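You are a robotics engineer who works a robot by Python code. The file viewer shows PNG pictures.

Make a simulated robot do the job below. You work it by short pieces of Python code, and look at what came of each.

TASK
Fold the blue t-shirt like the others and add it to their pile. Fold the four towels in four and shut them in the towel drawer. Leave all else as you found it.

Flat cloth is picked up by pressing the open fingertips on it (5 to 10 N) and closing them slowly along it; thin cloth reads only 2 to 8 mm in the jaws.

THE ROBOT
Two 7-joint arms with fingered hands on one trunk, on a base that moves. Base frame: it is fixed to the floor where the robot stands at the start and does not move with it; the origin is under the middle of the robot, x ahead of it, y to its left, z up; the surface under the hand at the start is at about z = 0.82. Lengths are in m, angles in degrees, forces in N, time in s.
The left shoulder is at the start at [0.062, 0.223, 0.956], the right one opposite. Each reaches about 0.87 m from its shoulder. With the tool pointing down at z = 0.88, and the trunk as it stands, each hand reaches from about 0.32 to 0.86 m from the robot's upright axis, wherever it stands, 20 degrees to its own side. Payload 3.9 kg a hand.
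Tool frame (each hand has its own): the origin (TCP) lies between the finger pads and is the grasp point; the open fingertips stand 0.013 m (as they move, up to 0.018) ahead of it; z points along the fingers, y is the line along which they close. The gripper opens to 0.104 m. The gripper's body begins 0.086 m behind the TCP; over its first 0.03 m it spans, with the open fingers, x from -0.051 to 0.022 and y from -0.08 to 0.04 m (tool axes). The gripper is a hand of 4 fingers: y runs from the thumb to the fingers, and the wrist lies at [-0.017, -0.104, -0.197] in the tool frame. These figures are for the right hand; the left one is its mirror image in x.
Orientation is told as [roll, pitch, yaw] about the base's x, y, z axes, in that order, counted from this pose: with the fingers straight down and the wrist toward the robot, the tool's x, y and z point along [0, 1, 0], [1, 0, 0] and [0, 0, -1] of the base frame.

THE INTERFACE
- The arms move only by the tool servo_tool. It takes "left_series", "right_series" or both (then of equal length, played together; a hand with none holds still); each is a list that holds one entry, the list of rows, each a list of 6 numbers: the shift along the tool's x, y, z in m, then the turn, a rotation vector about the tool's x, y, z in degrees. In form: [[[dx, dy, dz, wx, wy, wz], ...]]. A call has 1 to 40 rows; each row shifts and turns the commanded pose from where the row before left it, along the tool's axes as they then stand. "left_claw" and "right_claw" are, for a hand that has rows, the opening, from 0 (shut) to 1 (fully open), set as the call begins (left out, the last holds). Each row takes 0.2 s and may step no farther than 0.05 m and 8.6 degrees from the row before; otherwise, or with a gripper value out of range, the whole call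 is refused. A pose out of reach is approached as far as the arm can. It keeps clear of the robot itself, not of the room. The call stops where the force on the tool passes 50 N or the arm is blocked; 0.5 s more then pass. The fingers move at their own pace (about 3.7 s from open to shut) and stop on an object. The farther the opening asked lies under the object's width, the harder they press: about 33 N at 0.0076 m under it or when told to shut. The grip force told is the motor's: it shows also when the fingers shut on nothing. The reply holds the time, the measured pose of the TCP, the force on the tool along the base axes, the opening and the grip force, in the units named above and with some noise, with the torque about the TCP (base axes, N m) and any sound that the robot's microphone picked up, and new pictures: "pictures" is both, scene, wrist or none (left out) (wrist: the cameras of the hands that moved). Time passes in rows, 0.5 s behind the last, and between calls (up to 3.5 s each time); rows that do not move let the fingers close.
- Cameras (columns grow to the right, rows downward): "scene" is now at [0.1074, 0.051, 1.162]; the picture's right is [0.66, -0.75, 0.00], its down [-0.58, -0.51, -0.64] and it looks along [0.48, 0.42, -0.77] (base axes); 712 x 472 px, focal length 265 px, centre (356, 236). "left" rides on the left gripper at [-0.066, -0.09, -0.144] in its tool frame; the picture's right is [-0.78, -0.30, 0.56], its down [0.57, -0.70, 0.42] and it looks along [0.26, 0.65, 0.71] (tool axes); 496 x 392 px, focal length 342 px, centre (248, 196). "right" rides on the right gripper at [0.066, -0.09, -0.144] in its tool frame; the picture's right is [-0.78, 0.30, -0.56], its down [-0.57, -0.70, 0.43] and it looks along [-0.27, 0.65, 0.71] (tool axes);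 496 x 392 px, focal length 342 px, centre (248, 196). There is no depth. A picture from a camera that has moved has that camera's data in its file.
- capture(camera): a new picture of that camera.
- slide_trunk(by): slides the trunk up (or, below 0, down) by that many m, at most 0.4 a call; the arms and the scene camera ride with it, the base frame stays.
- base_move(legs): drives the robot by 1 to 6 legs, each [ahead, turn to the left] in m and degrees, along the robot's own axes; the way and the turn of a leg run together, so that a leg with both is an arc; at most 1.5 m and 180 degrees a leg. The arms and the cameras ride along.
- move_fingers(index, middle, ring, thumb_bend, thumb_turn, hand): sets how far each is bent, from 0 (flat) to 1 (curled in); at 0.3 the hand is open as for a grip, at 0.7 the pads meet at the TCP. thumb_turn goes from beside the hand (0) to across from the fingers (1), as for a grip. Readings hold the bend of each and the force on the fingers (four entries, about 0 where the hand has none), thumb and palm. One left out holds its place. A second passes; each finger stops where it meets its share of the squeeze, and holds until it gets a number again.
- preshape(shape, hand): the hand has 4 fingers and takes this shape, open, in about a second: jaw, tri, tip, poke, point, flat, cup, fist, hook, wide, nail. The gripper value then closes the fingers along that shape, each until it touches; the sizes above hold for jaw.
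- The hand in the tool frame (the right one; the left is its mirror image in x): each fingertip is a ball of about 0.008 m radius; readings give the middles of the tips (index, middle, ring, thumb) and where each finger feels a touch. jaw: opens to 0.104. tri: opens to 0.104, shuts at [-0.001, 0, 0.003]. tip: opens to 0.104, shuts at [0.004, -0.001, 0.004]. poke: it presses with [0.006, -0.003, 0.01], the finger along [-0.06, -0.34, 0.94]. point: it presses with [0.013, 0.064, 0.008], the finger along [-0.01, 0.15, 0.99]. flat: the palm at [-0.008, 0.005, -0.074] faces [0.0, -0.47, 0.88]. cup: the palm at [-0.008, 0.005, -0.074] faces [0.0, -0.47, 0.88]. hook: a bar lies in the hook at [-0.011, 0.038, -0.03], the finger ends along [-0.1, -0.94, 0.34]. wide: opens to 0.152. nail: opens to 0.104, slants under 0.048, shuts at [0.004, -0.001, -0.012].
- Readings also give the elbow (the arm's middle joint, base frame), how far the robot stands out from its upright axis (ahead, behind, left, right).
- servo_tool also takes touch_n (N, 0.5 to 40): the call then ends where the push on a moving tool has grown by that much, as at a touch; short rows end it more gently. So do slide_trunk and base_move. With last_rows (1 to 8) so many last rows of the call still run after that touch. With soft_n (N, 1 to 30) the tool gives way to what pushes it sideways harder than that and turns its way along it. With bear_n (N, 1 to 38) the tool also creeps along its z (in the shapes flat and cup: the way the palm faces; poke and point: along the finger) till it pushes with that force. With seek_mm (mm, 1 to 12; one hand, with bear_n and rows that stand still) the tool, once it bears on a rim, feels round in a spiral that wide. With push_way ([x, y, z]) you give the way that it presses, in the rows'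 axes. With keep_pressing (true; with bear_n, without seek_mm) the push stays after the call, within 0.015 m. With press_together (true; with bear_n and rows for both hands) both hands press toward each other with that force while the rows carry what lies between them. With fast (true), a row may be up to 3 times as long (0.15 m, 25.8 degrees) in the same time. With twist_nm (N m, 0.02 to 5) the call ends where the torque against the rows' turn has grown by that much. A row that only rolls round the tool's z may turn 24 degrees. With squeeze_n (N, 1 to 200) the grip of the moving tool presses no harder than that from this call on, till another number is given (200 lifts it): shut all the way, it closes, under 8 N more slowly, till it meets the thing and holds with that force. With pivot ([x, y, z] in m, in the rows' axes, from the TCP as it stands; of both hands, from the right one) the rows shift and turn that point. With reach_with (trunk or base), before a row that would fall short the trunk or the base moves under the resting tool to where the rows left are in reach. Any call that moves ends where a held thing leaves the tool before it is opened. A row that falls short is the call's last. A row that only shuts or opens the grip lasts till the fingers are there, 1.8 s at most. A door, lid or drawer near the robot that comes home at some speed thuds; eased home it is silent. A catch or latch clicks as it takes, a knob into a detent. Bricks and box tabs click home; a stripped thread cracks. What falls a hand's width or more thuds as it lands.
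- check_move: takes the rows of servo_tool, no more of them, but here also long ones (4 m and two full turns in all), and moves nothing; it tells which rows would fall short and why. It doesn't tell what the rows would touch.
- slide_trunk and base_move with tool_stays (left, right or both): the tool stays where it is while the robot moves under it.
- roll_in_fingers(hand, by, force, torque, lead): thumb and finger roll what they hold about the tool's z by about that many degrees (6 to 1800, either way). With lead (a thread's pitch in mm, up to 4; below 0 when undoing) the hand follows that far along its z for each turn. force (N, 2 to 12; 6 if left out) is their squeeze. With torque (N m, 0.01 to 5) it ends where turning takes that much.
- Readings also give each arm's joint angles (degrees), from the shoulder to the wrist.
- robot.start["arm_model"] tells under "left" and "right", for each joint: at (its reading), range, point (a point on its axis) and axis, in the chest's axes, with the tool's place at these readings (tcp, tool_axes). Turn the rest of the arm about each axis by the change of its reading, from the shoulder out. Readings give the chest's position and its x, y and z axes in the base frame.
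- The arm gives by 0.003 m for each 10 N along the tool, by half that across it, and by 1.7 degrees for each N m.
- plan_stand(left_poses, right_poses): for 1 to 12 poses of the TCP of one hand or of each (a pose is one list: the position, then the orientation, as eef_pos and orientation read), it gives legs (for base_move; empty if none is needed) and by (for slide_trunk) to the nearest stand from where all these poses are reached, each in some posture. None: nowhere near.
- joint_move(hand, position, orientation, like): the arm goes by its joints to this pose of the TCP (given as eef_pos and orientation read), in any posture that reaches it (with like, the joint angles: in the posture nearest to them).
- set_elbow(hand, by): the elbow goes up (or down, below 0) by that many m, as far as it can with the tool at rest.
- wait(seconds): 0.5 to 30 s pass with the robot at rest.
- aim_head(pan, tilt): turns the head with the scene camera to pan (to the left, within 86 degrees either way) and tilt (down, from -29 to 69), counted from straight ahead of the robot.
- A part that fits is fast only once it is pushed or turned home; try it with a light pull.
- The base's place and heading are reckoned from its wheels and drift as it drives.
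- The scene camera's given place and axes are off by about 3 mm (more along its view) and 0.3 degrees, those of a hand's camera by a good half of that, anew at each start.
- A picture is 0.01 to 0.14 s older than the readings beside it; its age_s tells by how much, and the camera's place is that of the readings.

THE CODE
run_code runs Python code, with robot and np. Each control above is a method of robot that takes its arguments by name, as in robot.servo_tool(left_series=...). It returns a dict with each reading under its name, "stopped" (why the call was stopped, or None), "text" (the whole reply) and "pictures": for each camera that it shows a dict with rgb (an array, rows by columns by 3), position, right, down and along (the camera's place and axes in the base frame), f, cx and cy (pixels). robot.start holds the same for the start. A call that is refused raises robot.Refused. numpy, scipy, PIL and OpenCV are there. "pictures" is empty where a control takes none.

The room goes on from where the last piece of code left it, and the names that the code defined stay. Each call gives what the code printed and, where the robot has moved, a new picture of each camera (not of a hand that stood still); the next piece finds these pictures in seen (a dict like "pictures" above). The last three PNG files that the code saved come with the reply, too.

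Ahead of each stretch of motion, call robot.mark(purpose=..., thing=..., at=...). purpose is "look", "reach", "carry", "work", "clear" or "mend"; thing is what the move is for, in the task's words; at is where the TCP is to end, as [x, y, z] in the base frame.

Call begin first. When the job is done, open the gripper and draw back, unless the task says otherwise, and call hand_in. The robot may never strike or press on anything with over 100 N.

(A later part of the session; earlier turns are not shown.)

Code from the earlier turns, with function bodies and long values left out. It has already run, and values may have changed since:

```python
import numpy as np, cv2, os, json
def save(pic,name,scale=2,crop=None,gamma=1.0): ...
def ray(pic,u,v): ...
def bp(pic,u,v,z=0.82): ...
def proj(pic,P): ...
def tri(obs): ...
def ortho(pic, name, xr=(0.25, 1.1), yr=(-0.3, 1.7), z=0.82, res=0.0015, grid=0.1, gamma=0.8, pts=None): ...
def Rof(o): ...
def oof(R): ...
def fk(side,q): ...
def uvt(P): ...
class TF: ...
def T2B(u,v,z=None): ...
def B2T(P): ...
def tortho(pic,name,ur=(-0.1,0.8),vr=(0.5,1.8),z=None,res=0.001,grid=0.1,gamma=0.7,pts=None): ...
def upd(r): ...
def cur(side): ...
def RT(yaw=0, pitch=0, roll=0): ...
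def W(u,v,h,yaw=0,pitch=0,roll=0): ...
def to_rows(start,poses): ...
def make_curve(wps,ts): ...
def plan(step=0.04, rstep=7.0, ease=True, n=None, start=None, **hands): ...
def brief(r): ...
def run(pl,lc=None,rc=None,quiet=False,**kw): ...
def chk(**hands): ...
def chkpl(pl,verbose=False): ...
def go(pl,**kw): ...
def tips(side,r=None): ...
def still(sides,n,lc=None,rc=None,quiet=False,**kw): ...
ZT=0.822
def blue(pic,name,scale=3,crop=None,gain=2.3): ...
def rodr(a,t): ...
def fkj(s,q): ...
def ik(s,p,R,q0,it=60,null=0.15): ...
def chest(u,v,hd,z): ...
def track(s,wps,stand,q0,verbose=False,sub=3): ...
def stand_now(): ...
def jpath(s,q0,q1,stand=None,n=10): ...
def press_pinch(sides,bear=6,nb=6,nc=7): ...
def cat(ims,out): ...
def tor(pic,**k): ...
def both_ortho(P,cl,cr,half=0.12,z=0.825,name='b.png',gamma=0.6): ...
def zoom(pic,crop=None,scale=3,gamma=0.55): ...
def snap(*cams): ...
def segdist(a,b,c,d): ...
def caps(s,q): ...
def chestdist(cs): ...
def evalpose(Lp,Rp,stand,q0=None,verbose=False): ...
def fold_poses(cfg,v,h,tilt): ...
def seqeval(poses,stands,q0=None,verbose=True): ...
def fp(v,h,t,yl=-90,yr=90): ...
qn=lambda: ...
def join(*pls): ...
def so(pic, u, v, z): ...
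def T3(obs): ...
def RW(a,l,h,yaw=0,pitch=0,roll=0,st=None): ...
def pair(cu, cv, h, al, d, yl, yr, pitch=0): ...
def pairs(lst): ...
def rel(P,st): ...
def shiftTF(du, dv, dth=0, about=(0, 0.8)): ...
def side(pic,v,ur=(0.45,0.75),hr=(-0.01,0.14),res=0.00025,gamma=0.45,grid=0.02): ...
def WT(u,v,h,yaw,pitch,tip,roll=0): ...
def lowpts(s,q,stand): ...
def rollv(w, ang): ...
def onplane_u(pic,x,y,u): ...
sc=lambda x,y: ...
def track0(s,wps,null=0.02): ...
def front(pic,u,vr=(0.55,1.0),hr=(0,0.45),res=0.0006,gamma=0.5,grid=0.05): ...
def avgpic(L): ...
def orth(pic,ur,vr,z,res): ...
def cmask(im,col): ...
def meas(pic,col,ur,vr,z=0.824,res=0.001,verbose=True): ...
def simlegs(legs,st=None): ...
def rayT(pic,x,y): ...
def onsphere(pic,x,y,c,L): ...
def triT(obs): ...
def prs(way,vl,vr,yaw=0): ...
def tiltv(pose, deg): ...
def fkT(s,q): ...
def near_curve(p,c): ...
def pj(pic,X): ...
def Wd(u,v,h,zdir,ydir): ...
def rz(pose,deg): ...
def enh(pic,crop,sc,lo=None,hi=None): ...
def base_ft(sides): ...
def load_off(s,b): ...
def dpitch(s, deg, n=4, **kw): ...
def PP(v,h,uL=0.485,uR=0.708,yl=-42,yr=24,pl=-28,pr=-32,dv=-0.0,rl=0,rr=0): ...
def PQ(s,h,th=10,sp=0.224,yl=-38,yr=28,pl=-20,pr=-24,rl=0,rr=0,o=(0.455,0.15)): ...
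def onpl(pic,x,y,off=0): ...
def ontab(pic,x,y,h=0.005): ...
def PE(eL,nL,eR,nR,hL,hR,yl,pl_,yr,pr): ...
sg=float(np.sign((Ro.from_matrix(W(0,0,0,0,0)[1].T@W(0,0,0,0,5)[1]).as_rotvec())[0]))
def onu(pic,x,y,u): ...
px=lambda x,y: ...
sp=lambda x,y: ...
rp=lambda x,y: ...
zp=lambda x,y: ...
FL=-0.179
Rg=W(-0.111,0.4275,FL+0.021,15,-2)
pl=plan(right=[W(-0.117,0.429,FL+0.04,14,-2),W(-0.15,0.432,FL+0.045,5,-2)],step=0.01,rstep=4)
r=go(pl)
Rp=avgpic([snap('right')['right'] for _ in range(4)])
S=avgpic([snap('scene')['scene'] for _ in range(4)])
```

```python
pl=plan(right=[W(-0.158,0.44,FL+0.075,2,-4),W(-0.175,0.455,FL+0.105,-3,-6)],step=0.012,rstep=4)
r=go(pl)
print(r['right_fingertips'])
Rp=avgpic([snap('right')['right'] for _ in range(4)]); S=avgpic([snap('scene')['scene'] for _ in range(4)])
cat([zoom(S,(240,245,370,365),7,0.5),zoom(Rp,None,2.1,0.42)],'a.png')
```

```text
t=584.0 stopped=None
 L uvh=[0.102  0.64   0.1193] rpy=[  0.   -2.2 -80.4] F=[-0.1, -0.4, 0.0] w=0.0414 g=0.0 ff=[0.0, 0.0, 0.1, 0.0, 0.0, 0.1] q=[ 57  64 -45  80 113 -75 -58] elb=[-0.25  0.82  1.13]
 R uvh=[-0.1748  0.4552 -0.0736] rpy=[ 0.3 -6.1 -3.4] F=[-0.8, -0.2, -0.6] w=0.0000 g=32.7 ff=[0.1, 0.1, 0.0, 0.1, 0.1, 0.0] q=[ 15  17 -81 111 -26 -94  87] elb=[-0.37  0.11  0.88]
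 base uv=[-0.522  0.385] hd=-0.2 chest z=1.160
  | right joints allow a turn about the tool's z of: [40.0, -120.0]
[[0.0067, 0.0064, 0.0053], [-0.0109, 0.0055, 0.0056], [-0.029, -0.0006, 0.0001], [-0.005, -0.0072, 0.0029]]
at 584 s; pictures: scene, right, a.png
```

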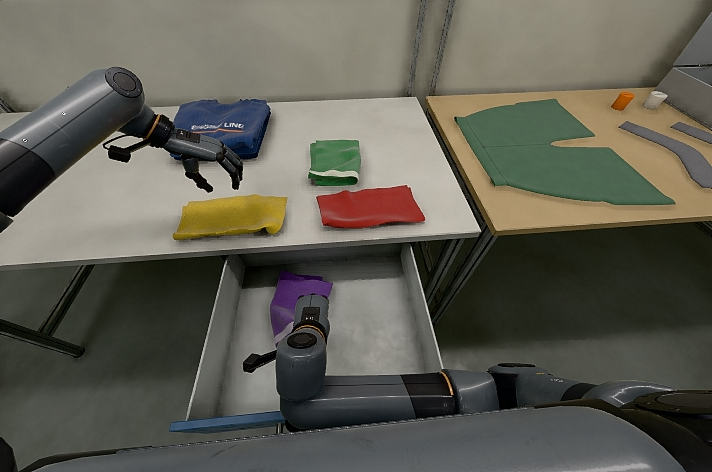

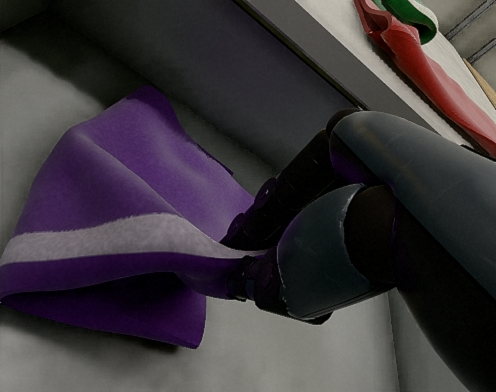

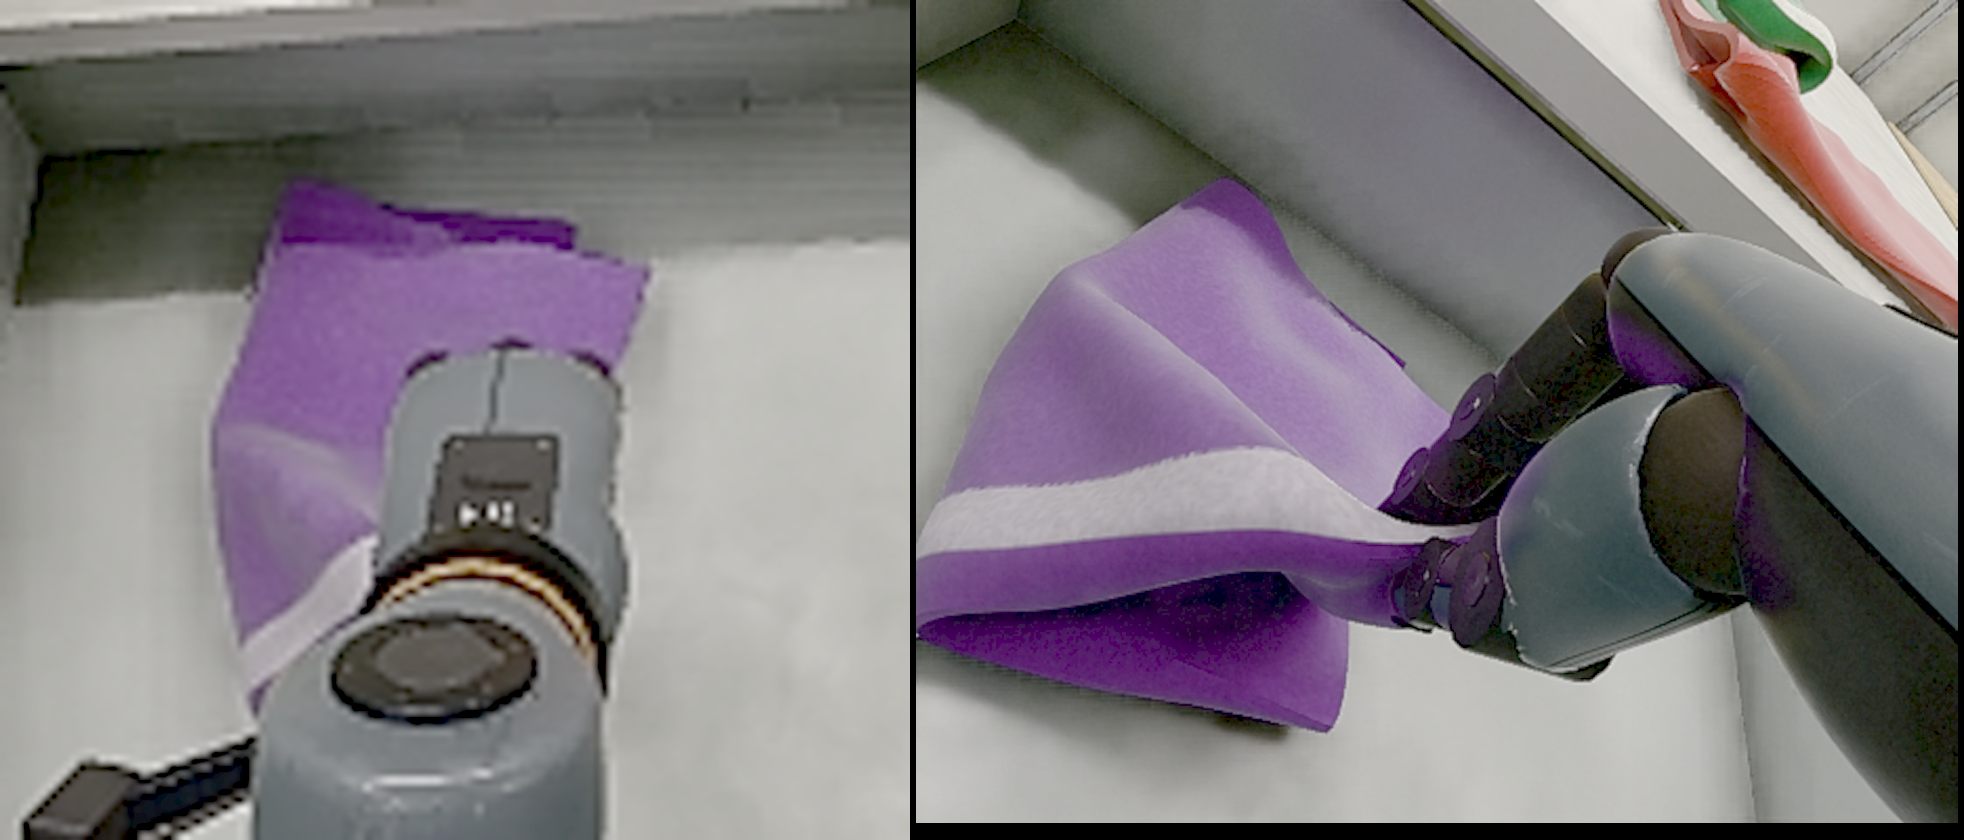

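```python
print('bottom corner',ontab(Rp,197,348,FL+0.006),'bottom edge',ontab(Rp,205,315,FL+0.004),'ridge near',ontab(Rp,0,303,FL+0.012))
print('top far right',ontab(S,240+650/7+3.3,245+268/7+2.8,FL+0.008),'bottom far right',ontab(S,240+573/7+3.3,245+220/7+2.8,FL+0.004),'ridge far',ontab(S,240+290/7+3.3,245+182/7+2.8,FL+0.02),'ridge mid',ontab(S,240+215/7+3.3,245+440/7+2.8,FL+0.02),'ridge near',ontab(S,240+255/7+3.3,245+710/7+2.8,FL+0.012))
```

```text
bottom corner [-0.1853  0.4231 -0.173 ] bottom edge [-0.1595  0.4236 -0.175 ] ridge near [-0.2109  0.5456 -0.167 ]
top far right [-0.0273  0.4045 -0.171 ] bottom far right [ 0.0008  0.4371 -0.175 ] ridge far [ 0.0209  0.5572 -0.159 ] ridge mid [-0.0936  0.5775 -0.159 ] ridge near [-0.1948  0.5547 -0.167 ]
at 584 s; pictures: none, as the robot has not moved
```

```python
pl=plan(right=[W(-0.19,0.432,FL+0.072,-2,-3),W(-0.198,0.418,FL+0.036,0,0)],step=0.013,rstep=4)
r=go(pl,quiet=True)
robot.mark(purpose='clear',thing='purple towel',at=list(map(float,W(-0.17,0.33,FL+0.12)[0])))
r=still(['right'],5,rc=0.36)
Rp=avgpic([snap('right')['right'] for _ in range(4)]); S=avgpic([snap('scene')['scene'] for _ in range(4)])
cat([zoom(S,(240,245,370,365),7,0.5),zoom(Rp,None,2.1,0.42)],'a.png')
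```

```text
t=588.0 stopped=None
 L uvh=[0.1019 0.6398 0.1194] rpy=[  0.   -2.2 -80.4] F=[0.0, -0.5, 0.0] w=0.0414 g=0.1 ff=[0.0, 0.0, 0.0, 0.1, 0.0, 0.0] q=[ 57  64 -45  80 113 -75 -58] elb=[-0.25  0.82  1.13]
 R uvh=[-0.1982  0.4179 -0.1433] rpy=[0.1 0.  0.1] F=[-1.1, -0.1, 0.2] w=0.0393 g=0.0 ff=[0.1, 0.0, 0.0, 0.1, 0.0, 0.0] q=[ 11  25 -82 110 -23 -84  88] elb=[-0.39  0.07  0.89]
 base uv=[-0.522  0.385] hd=-0.2 chest z=1.159
  | right joints allow a turn about the tool's z of: [60.0, -200.0]
at 588 s; pictures: scene, right, a.png
```

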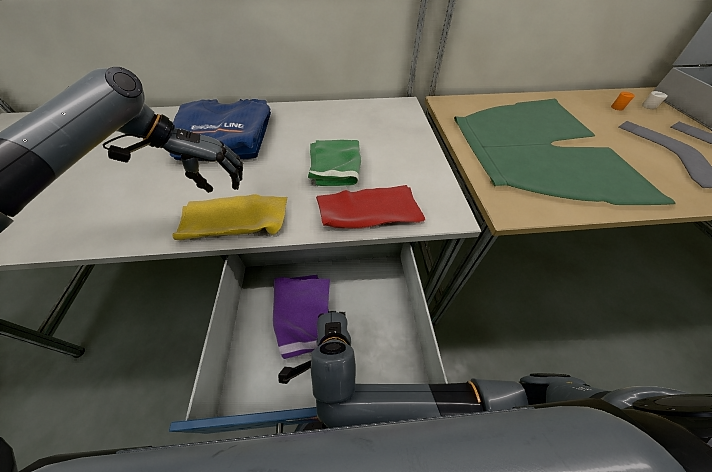

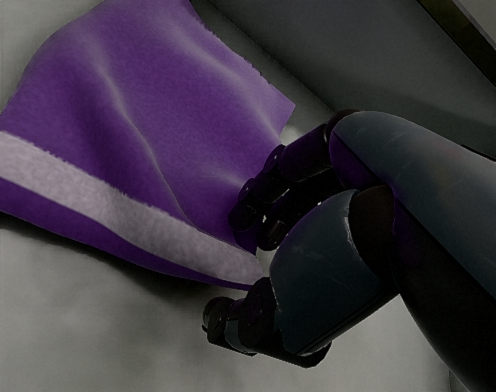

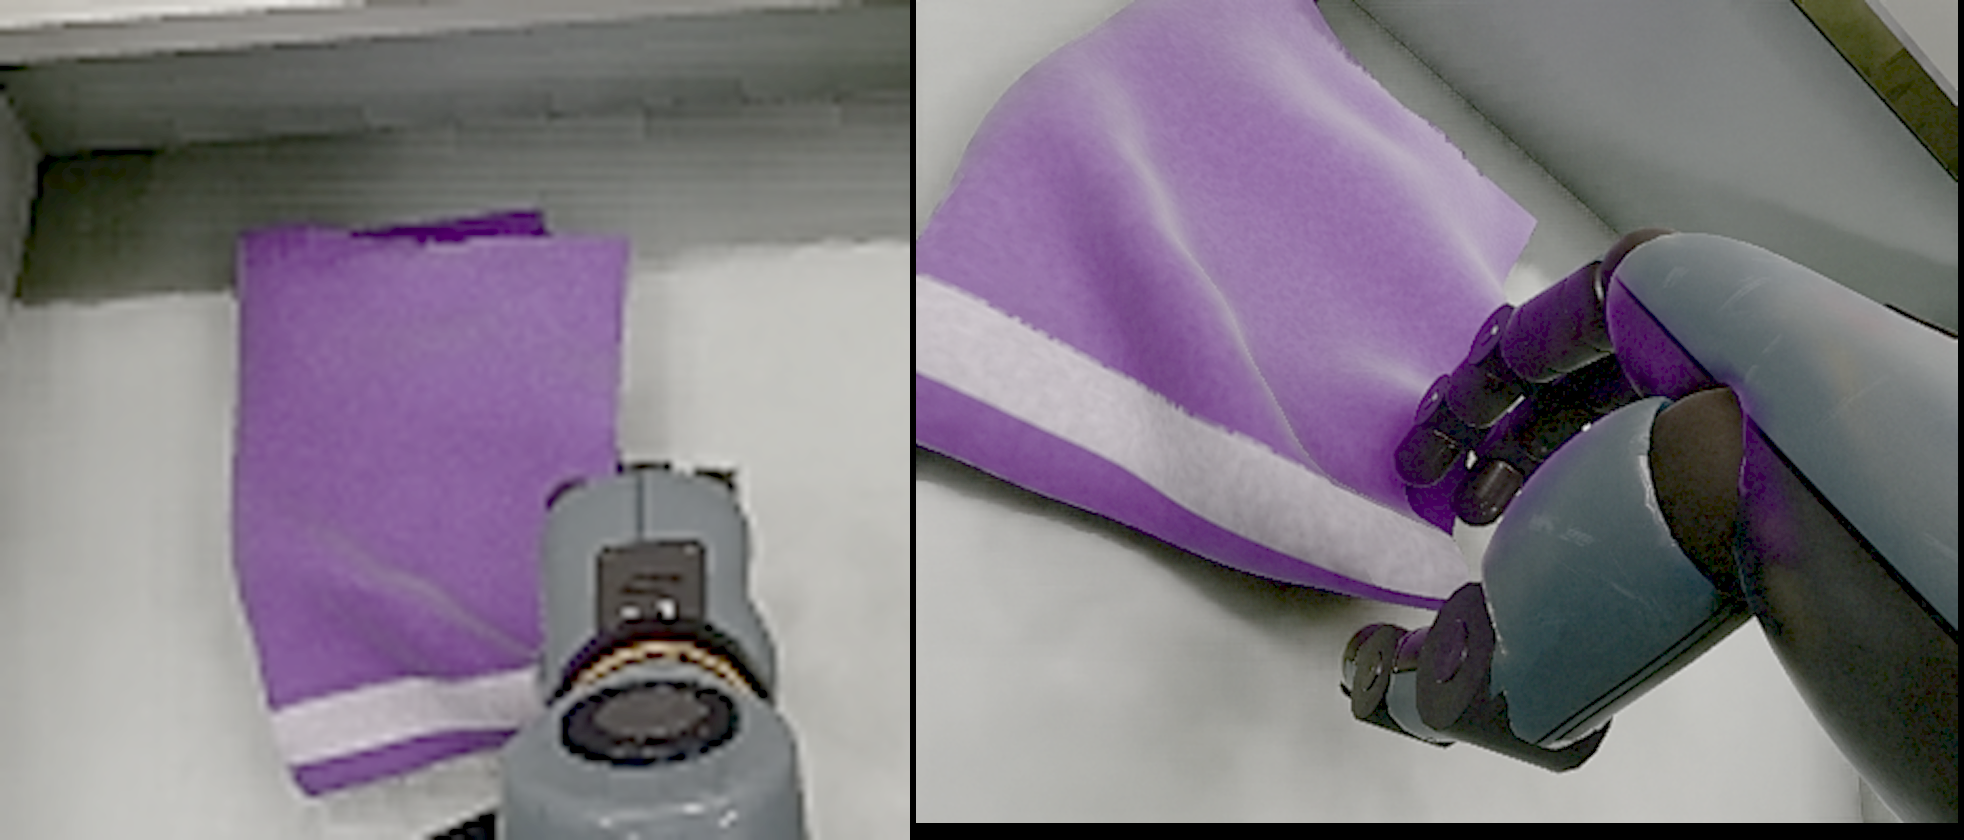

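```python
Rg=W(-0.112,0.487,FL+0.024,25,-2)
robot.mark(purpose='carry',thing='purple towel',at=list(map(float,W(-0.075,0.565,FL+0.02)[0])))
pl=plan(right=[W(-0.195,0.415,FL+0.068,2,-1),W(-0.15,0.455,FL+0.075,14,-2),W(-0.115,0.484,FL+0.048,24,-2),Rg],step=0.022,rstep=6)
r=go(pl,rc=0.55,touch_n=None) if False else go(pl,rc=0.55,quiet=True)
r=still(['right'],5,bear_n=5)
print(np.round(tips('right')-[0,0,ZT+FL],4))
```

```text
t=591.9 stopped=None
 L uvh=[0.1015 0.6396 0.1195] rpy=[  0.   -2.2 -80.4] F=[-0.5, -0.4, -0.2] w=0.0414 g=0.0 ff=[0.1, 0.0, 0.1, 0.1, 0.0, 0.0] q=[ 57  64 -45  80 113 -75 -58] elb=[-0.25  0.82  1.13]
 R uvh=[-0.1118  0.4875 -0.1526] rpy=[-0.1 -2.  25.1] F=[-1.6, -0.9, 5.4] w=0.0585 g=0.0 ff=[0.0, 0.0, 0.0, 0.1, 0.1, 0.0] q=[ 26  20 -80  96  -8 -62  70] elb=[-0.31  0.1   0.91]
 base uv=[-0.522  0.385] hd=-0.2 chest z=1.160
  | right joints allow a turn about the tool's z of: [50.0, -70.0]
[[-0.084   0.512   0.0222]
 [-0.0742  0.4935  0.0239]
 [-0.0652  0.4732  0.0273]
 [-0.1448  0.4715  0.0218]]
at 592 s; pictures: scene, right
```

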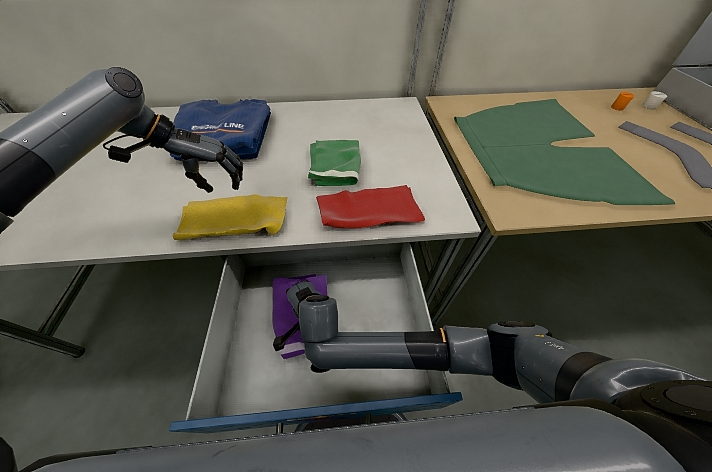

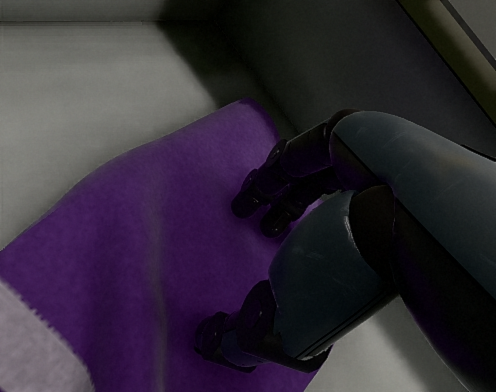

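```python
p=B2T(cur('right')[0]); Ro_=(np.array(T2B(p[0]+0.034,p[1]+0.074,p[2])),cur('right')[1])
pl=plan(right=[Ro_],step=0.014)
r=go(pl,bear_n=5)
Rp=avgpic([snap('right')['right'] for _ in range(4)]); S=avgpic([snap('scene')['scene'] for _ in range(4)])
cat([zoom(S,(220,245,350,365),7,0.5),zoom(Rp,None,2.1,0.42)],'a.png')
```

```text
t=594.0 stopped=None
 L uvh=[0.1015 0.6396 0.1195] rpy=[  0.   -2.2 -80.4] F=[-0.2, -0.2, -0.2] w=0.0414 g=0.0 ff=[0.1, 0.1, 0.0, 0.1, 0.0, 0.0] q=[ 57  64 -45  80 113 -75 -58] elb=[-0.25  0.82  1.13]
 R uvh=[-0.0784  0.5612 -0.1522] rpy=[-0.2 -2.  25.2] F=[-1.8, -1.7, 4.5] w=0.0582 g=0.0 ff=[0.1, 0.0, 0.0, 0.0, 0.0, 0.0] q=[ 32   5 -79  79  -4 -60  69] elb=[-0.29  0.18  0.92]
 base uv=[-0.522  0.385] hd=-0.2 chest z=1.160
  | right joints allow a turn about the tool's z of: [20.0, -60.0]
at 594 s; pictures: scene, right, a.png
```

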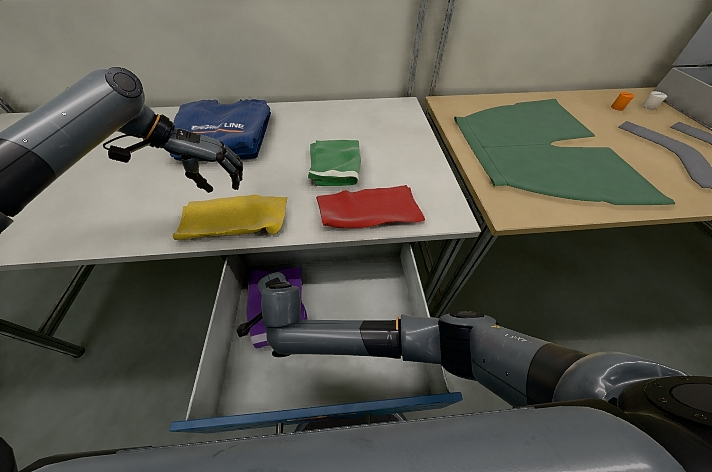

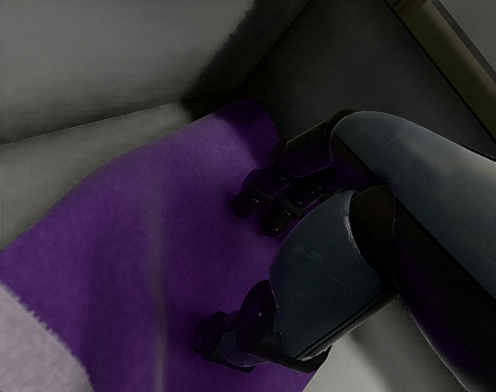

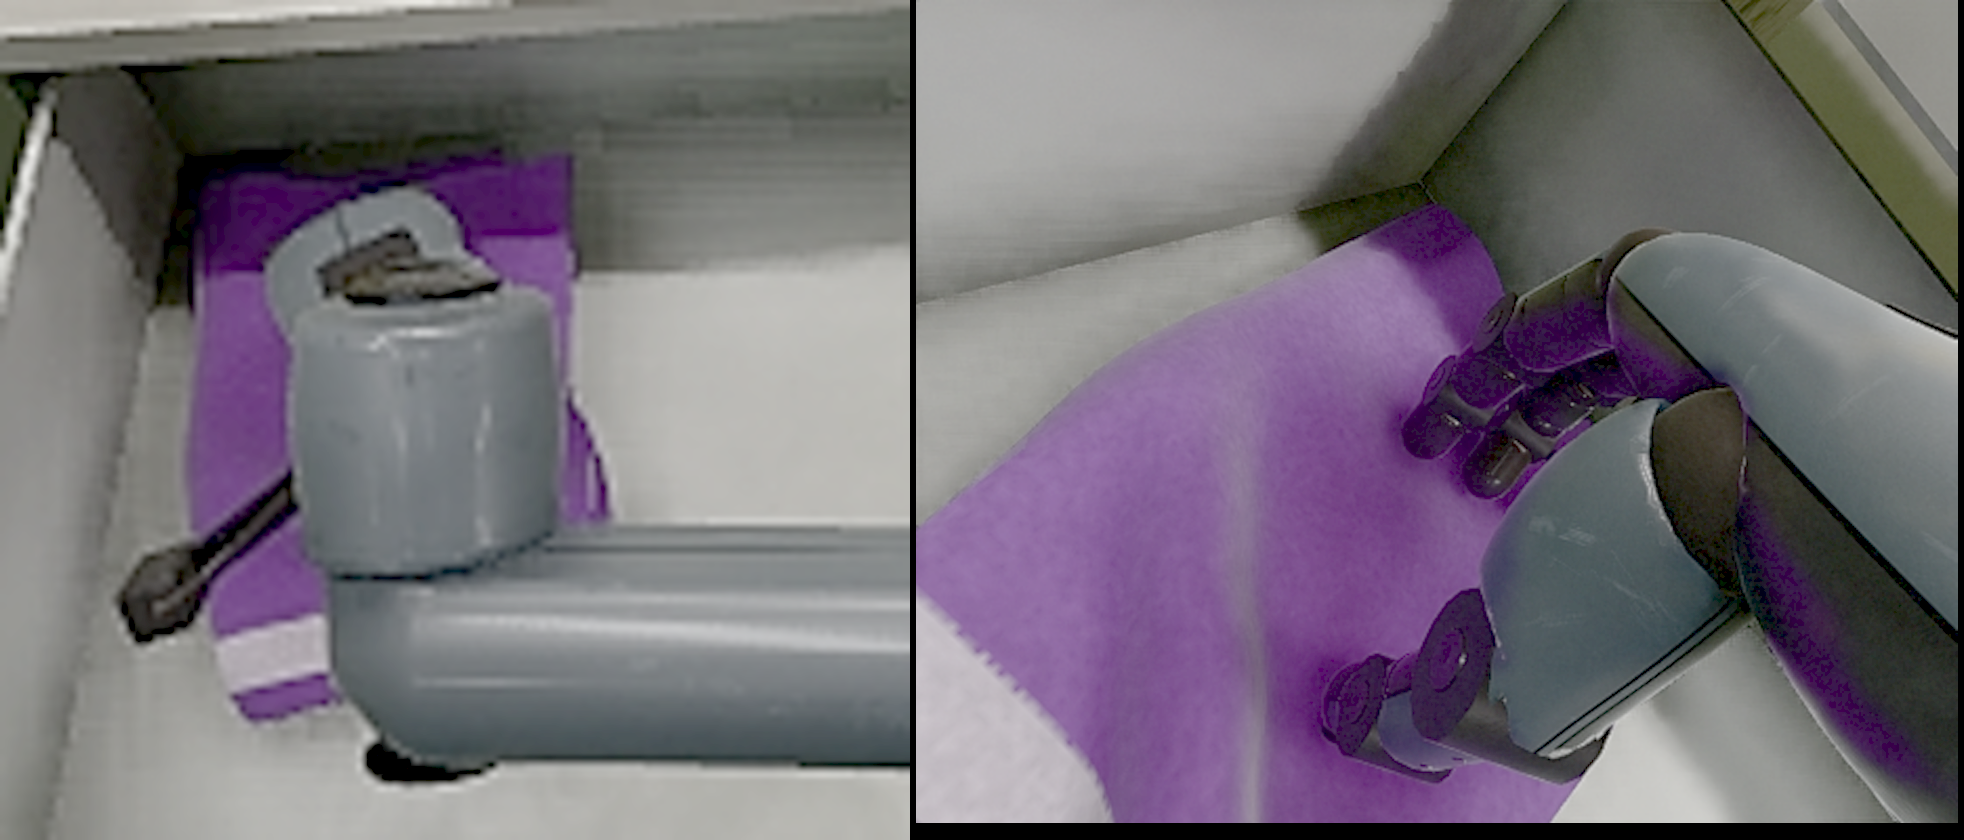

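```python
FLh=-0.172
Rs=[W(-0.085,0.555,FLh+0.075,24,-2),W(-0.085,0.49,0.0,18,-4),W(-0.01,0.42,0.085,8,-6),W(0.12,0.385,0.10,2,-6),W(0.205,0.378,0.085,0,-5)]
robot.mark(purpose='reach',thing='green towel',at=list(map(float,W(0.235,0.378,0.016)[0])))
pl=plan(right=Rs,step=0.04,rstep=6)
r=go(pl,rc=0.6)
Rp=avgpic([snap('right')['right'] for _ in range(4)]); S=avgpic([snap('scene')['scene'] for _ in range(4)]); Lp=avgpic([snap('left')['left'] for _ in range(3)])
cat([zoom(S,(220,245,350,365),7,0.5),zoom(Rp,None,2.1,0.5)],'a.png')
```

```text
t=597.7 stopped=None
 L uvh=[0.1018 0.6398 0.1193] rpy=[  0.   -2.2 -80.4] F=[-0.3, -0.4, -0.3] w=0.0414 g=0.1 ff=[0.0, 0.0, 0.1, 0.1, 0.1, 0.0] q=[ 57  64 -45  80 113 -75 -58] elb=[-0.25  0.82  1.13]
 R uvh=[0.2061 0.3757 0.082 ] rpy=[-0.1 -4.7 -0.1] F=[-1.2, -0.4, -0.4] w=0.0627 g=0.0 ff=[0.0, 0.0, 0.0, 0.1, 0.0, 0.0] q=[ 56  15 -45  70  18 -73  52] elb=[-0.19  0.15  1.02]
 base uv=[-0.522  0.385] hd=-0.2 chest z=1.159
  | right joints allow a turn about the tool's z of: [60.0, -80.0]
at 598 s; pictures: scene, right, a.png
```

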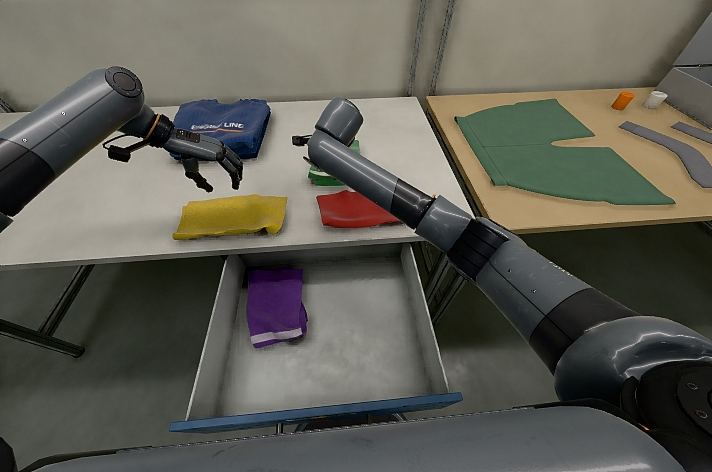

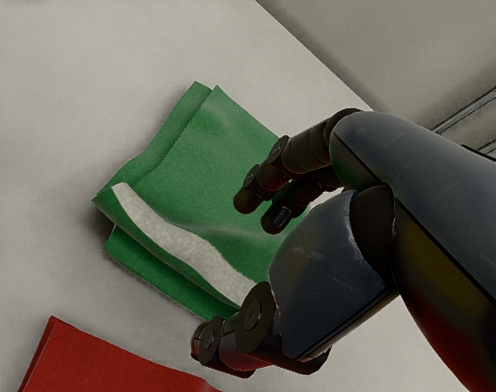

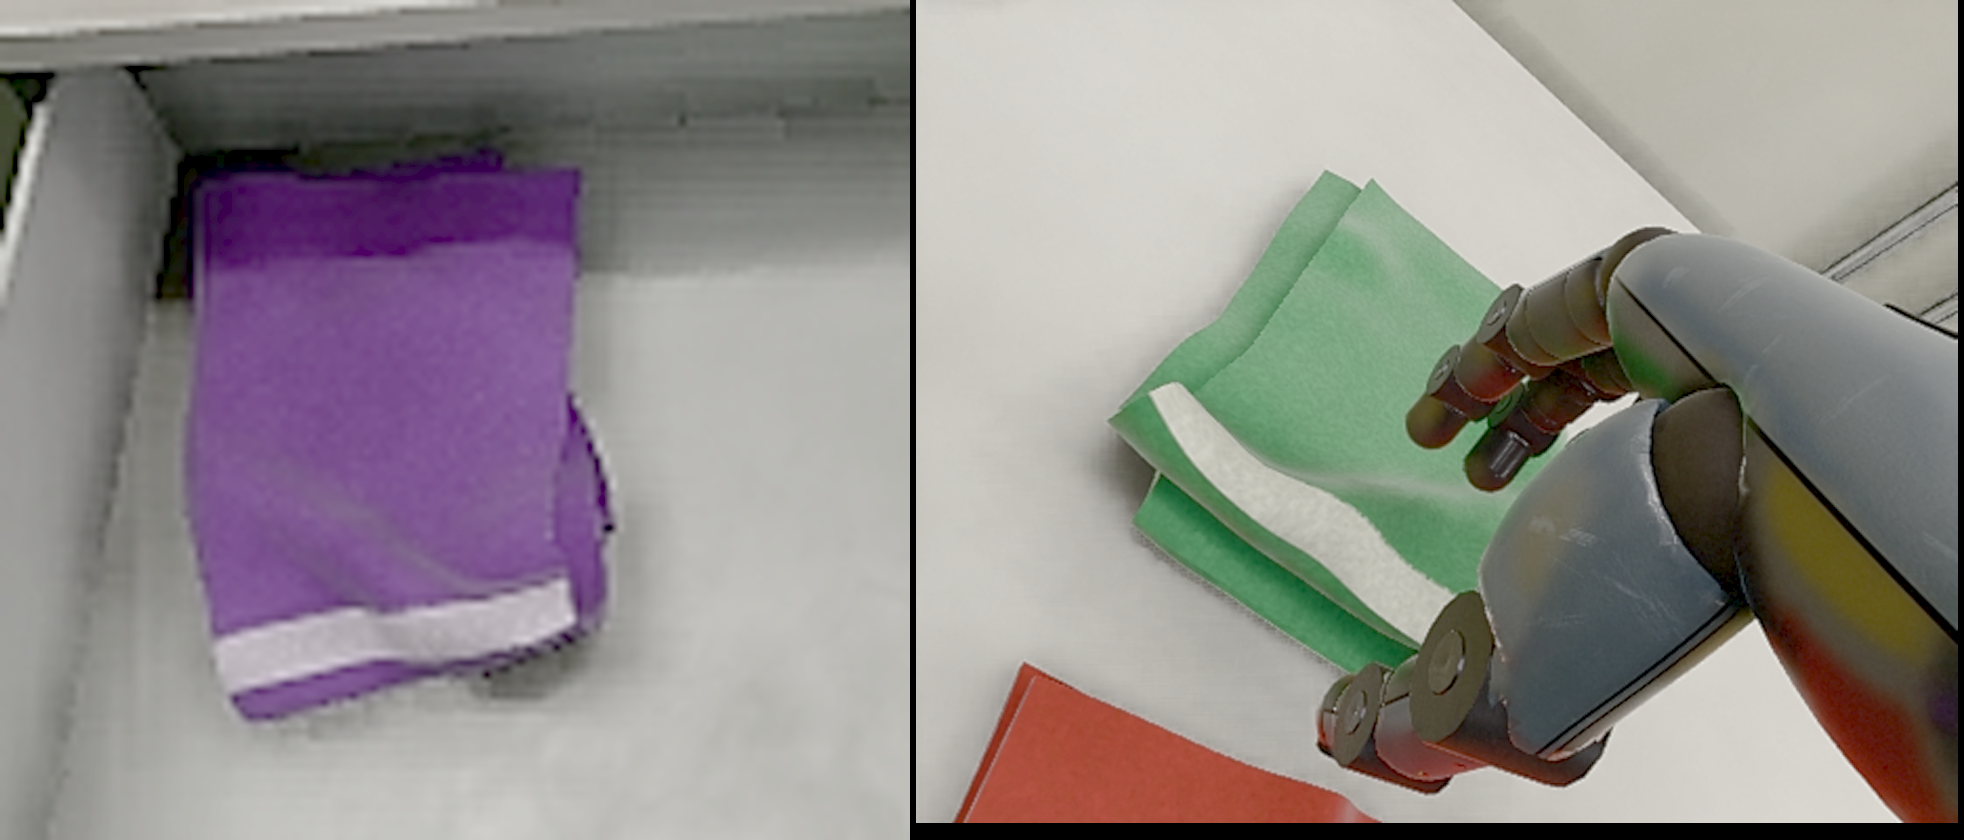

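```python
rp=lambda x,y:((x-916)/2.1,y/2.1)
for nm,q,h in [('bottom corner',(1134,522),0.004),('bottom edge',(1335,668),0.004),('top corner',(1109,421),0.015),('top tube near',(1300,570),0.028),('top tube near2',(1415,650),0.03),('far L inner',(1326,171),0.004),('far L outer',(1372,180),0.006),('red far L',(1024,663),0.002),('red far edge',(1340,800),0.012)]:
    print(nm,ontab(Rp,*rp(*q),h))
cat([tor(Rp,ur=(0.15,0.48),vr=(0.25,0.52),z=ZT+0.008,grid=0.05,res=0.0005,gamma=0.5),zoom(Lp,(130,0,380,200),3.3,0.5)],'a.png')
```

```text
bottom corner [0.2127 0.4361 0.004 ]
bottom edge [0.2052 0.3576 0.004 ]
top corner [0.2308 0.4595 0.015 ]
top tube near [0.2147 0.3891 0.028 ]
top tube near2 [0.211  0.3449 0.03  ]
far L inner [0.4276 0.4586 0.004 ]
far L outer [0.4456 0.4378 0.006 ]
red far L [0.1651 0.4381 0.002 ]
red far edge [0.1684 0.3448 0.012 ]
at 598 s; pictures: a.png
```

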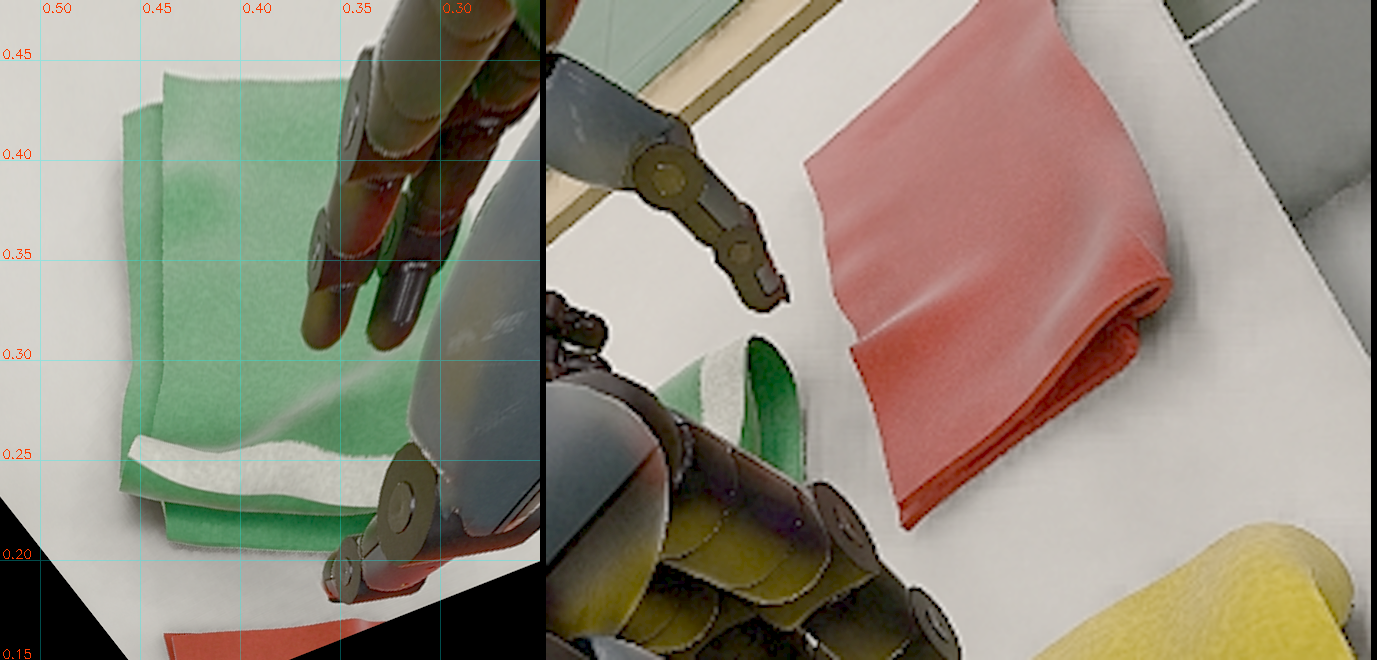

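```python
Rg=W(0.2245,0.373,0.021,-3,-6)
pl=plan(right=[W(0.222,0.374,0.055,-2,-6),Rg],step=0.014)
r=go(pl,rc=0.42,quiet=True)
b=base_ft(['right'])
r=still(['right'],6,bear_n=7)
print(load_off('right',b)); print(np.round(tips('right')-[0,0,ZT],4))
Rp=avgpic([snap('right')['right'] for _ in range(3)]); Lp=avgpic([snap('left')['left'] for _ in range(3)])
cat([zoom(Rp,None,2,0.5),zoom(Lp,(130,0,380,200),3.3,0.5)],'a.png')
```

```text
t=600.9 stopped=None
 L uvh=[0.1012 0.6393 0.1196] rpy=[  0.   -2.2 -80.4] F=[-0.5, -0.5, -0.1] w=0.0414 g=0.1 ff=[0.0, 0.0, 0.0, 0.0, 0.1, 0.0] q=[ 57  64 -45  80 113 -75 -58] elb=[-0.25  0.82  1.13]
 R uvh=[0.2245 0.3746 0.0172] rpy=[ 0.2 -6.3 -3.1] F=[-1.9, -1.5, 5.3] w=0.0444 g=0.0 ff=[0.0, 0.0, 0.1, 0.0, 0.1, 0.1] q=[ 55  11 -48  58  12 -62  58] elb=[-0.19  0.17  1.01]
 base uv=[-0.522  0.385] hd=-0.2 chest z=1.159
  | right joints allow a turn about the tool's z of: [40.0, -70.0]
(0.0569, -0.0042, array([-0.3,  0.1, -2.3]))
[[0.2544 0.3831 0.0171]
 [0.2543 0.3615 0.0175]
 [0.2532 0.3414 0.0202]
 [0.1947 0.3759 0.0107]]
at 601 s; pictures: scene, right, a.png
```

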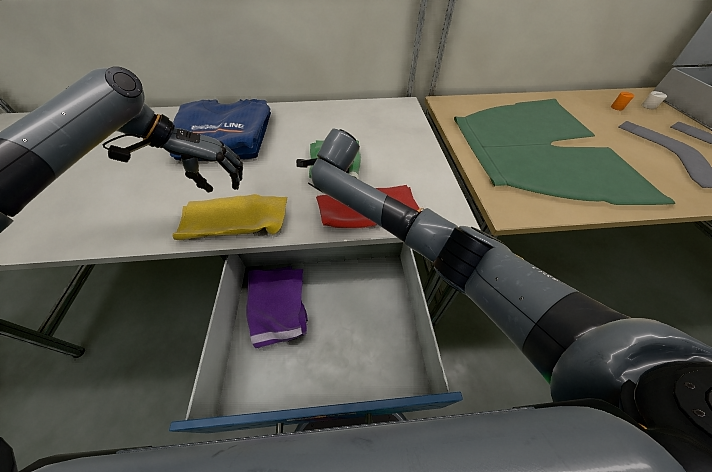

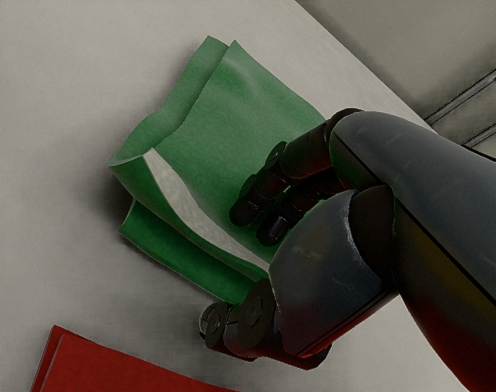

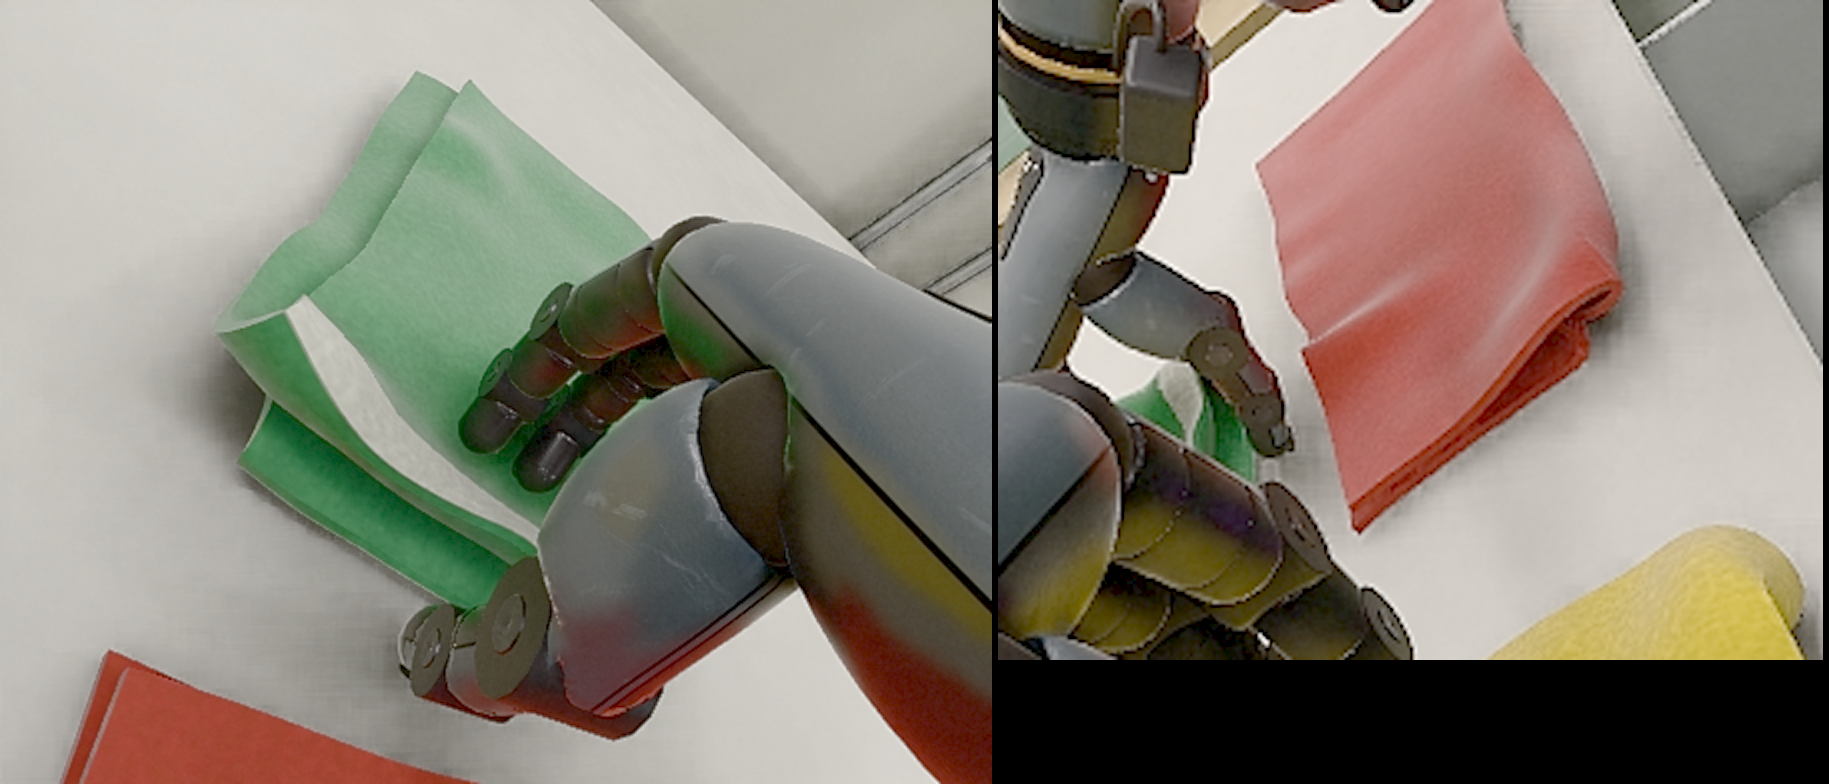

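```python
rr=[[0,0,0,-2.0*sg,0,0]]+[[0]*6]*2
r=upd(robot.servo_tool(right_series=[rr],bear_n=8)); print(load_off('right',b)); print(np.round(tips('right')-[0,0,ZT],4))
r=still(['right'],10,rc=0,bear_n=8)
print(r['right_fingertips'])
Rp=avgpic([snap('right')['right'] for _ in range(3)]); Lp=avgpic([snap('left')['left'] for _ in range(3)])
cat([zoom(Rp,None,2,0.5),zoom(Lp,(130,0,380,200),3.3,0.5)],'a.png')
```

```text
(0.0323, 0.0004, array([-0.5, -0.6, -4.5]))
[[0.2554 0.3822 0.0163]
 [0.2539 0.3622 0.0159]
 [0.2537 0.3416 0.0201]
 [0.1954 0.376  0.0083]]
t=605.7 stopped=None
 L uvh=[0.101  0.6395 0.1199] rpy=[  0.   -2.2 -80.4] F=[-0.3, -0.4, -0.3] w=0.0414 g=0.0 ff=[0.0, 0.1, 0.1, 0.0, 0.1, 0.0] q=[ 57  64 -45  80 113 -75 -58] elb=[-0.25  0.82  1.13]
 R uvh=[0.2252 0.3753 0.0194] rpy=[ 0.1 -8.4 -2.9] F=[0.2, -0.3, 8.1] w=0.0021 g=33.0 ff=[0.0, 0.0, 0.0, 0.1, 0.1, 0.0] q=[ 54  11 -48  59  10 -61  59] elb=[-0.19  0.17  1.01]
 base uv=[-0.522  0.385] hd=-0.2 chest z=1.159
  | right joints allow a turn about the tool's z of: [40.0, -70.0]
[[0.0081, 0.0093, 0.0043], [-0.0106, 0.0097, 0.0049], [-0.03, 0.0046, 0.002], [0.0001, -0.0093, 0.002]]
at 606 s; pictures: scene, right, a.png
```

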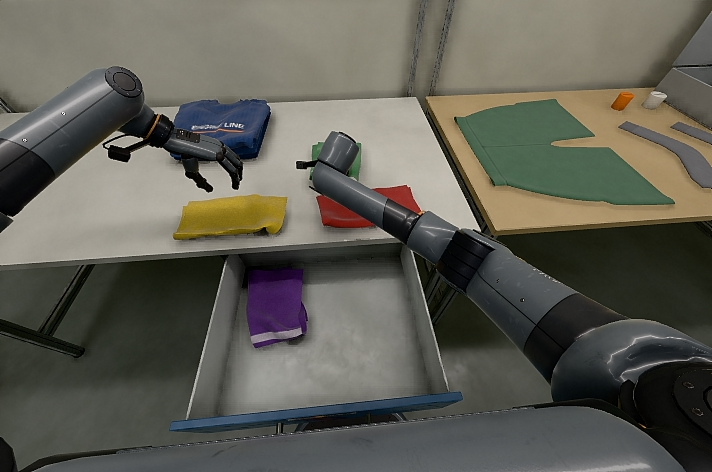

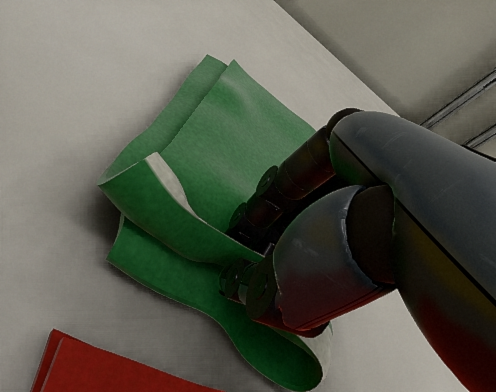

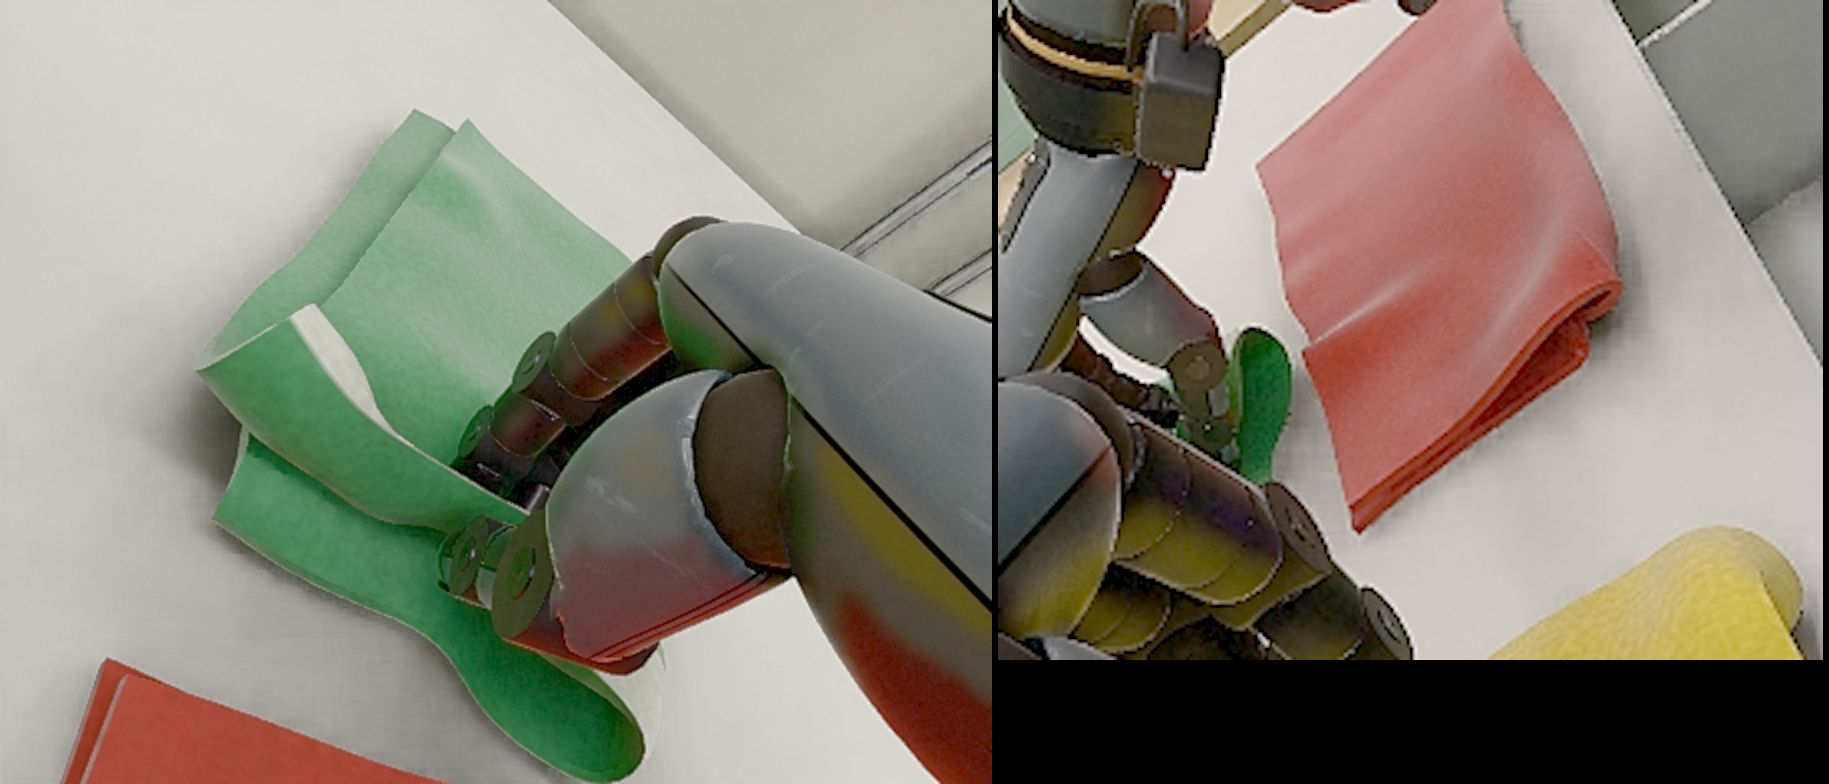

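```python
print('bottom edge now',ontab(Rp,215,320,0.004),ontab(Rp,150,287,0.004), 'thumb',np.round(tips('right')[3]-[0,0,ZT],4))
robot.mark(purpose='mend',thing='green towel',at=list(map(float,W(0.235,0.375,0.018)[0])))
A=W(0.2295,0.375,0.030,-3,-8); B=W(0.2345,0.375,0.030,-3,-7)
pl={'right':[A,A,B,B,B,B]}
r=go(pl,rc=0.44)
print(np.round(tips('right')-[0,0,ZT],4))
Rp=avgpic([snap('right')['right'] for _ in range(3)]); Lp=avgpic([snap('left')['left'] for _ in range(3)])
cat([zoom(Rp,None,2,0.5),zoom(Lp,(130,0,380,200),3.3,0.5)],'a.png')
```

```text
bottom edge now [0.198  0.3755 0.004 ] [0.1974 0.4119 0.004 ] thumb [0.2163 0.3759 0.0161]
t=607.0 stopped=None
 L uvh=[0.102  0.6398 0.1194] rpy=[  0.   -2.2 -80.4] F=[-0.2, -0.2, -0.1] w=0.0414 g=0.1 ff=[0.0, 0.1, 0.0, 0.0, 0.0, 0.1] q=[ 57  64 -45  80 113 -75 -58] elb=[-0.25  0.82  1.13]
 R uvh=[0.2337 0.3734 0.0247] rpy=[ 0.1 -6.7 -3.4] F=[-1.2, -0.1, -0.1] w=0.0459 g=0.1 ff=[0.0, 0.1, 0.0, 0.0, 0.0, 0.1] q=[ 57  10 -48  55  13 -62  57] elb=[-0.19  0.18  1.02]
 base uv=[-0.522  0.385] hd=-0.2 chest z=1.159
  | right joints allow a turn about the tool's z of: [40.0, -60.0]
[[0.2652 0.3815 0.0236]
 [0.2639 0.3598 0.0245]
 [0.2624 0.3393 0.0281]
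 [0.2029 0.3757 0.0177]]
at 607 s; pictures: scene, right, a.png
```

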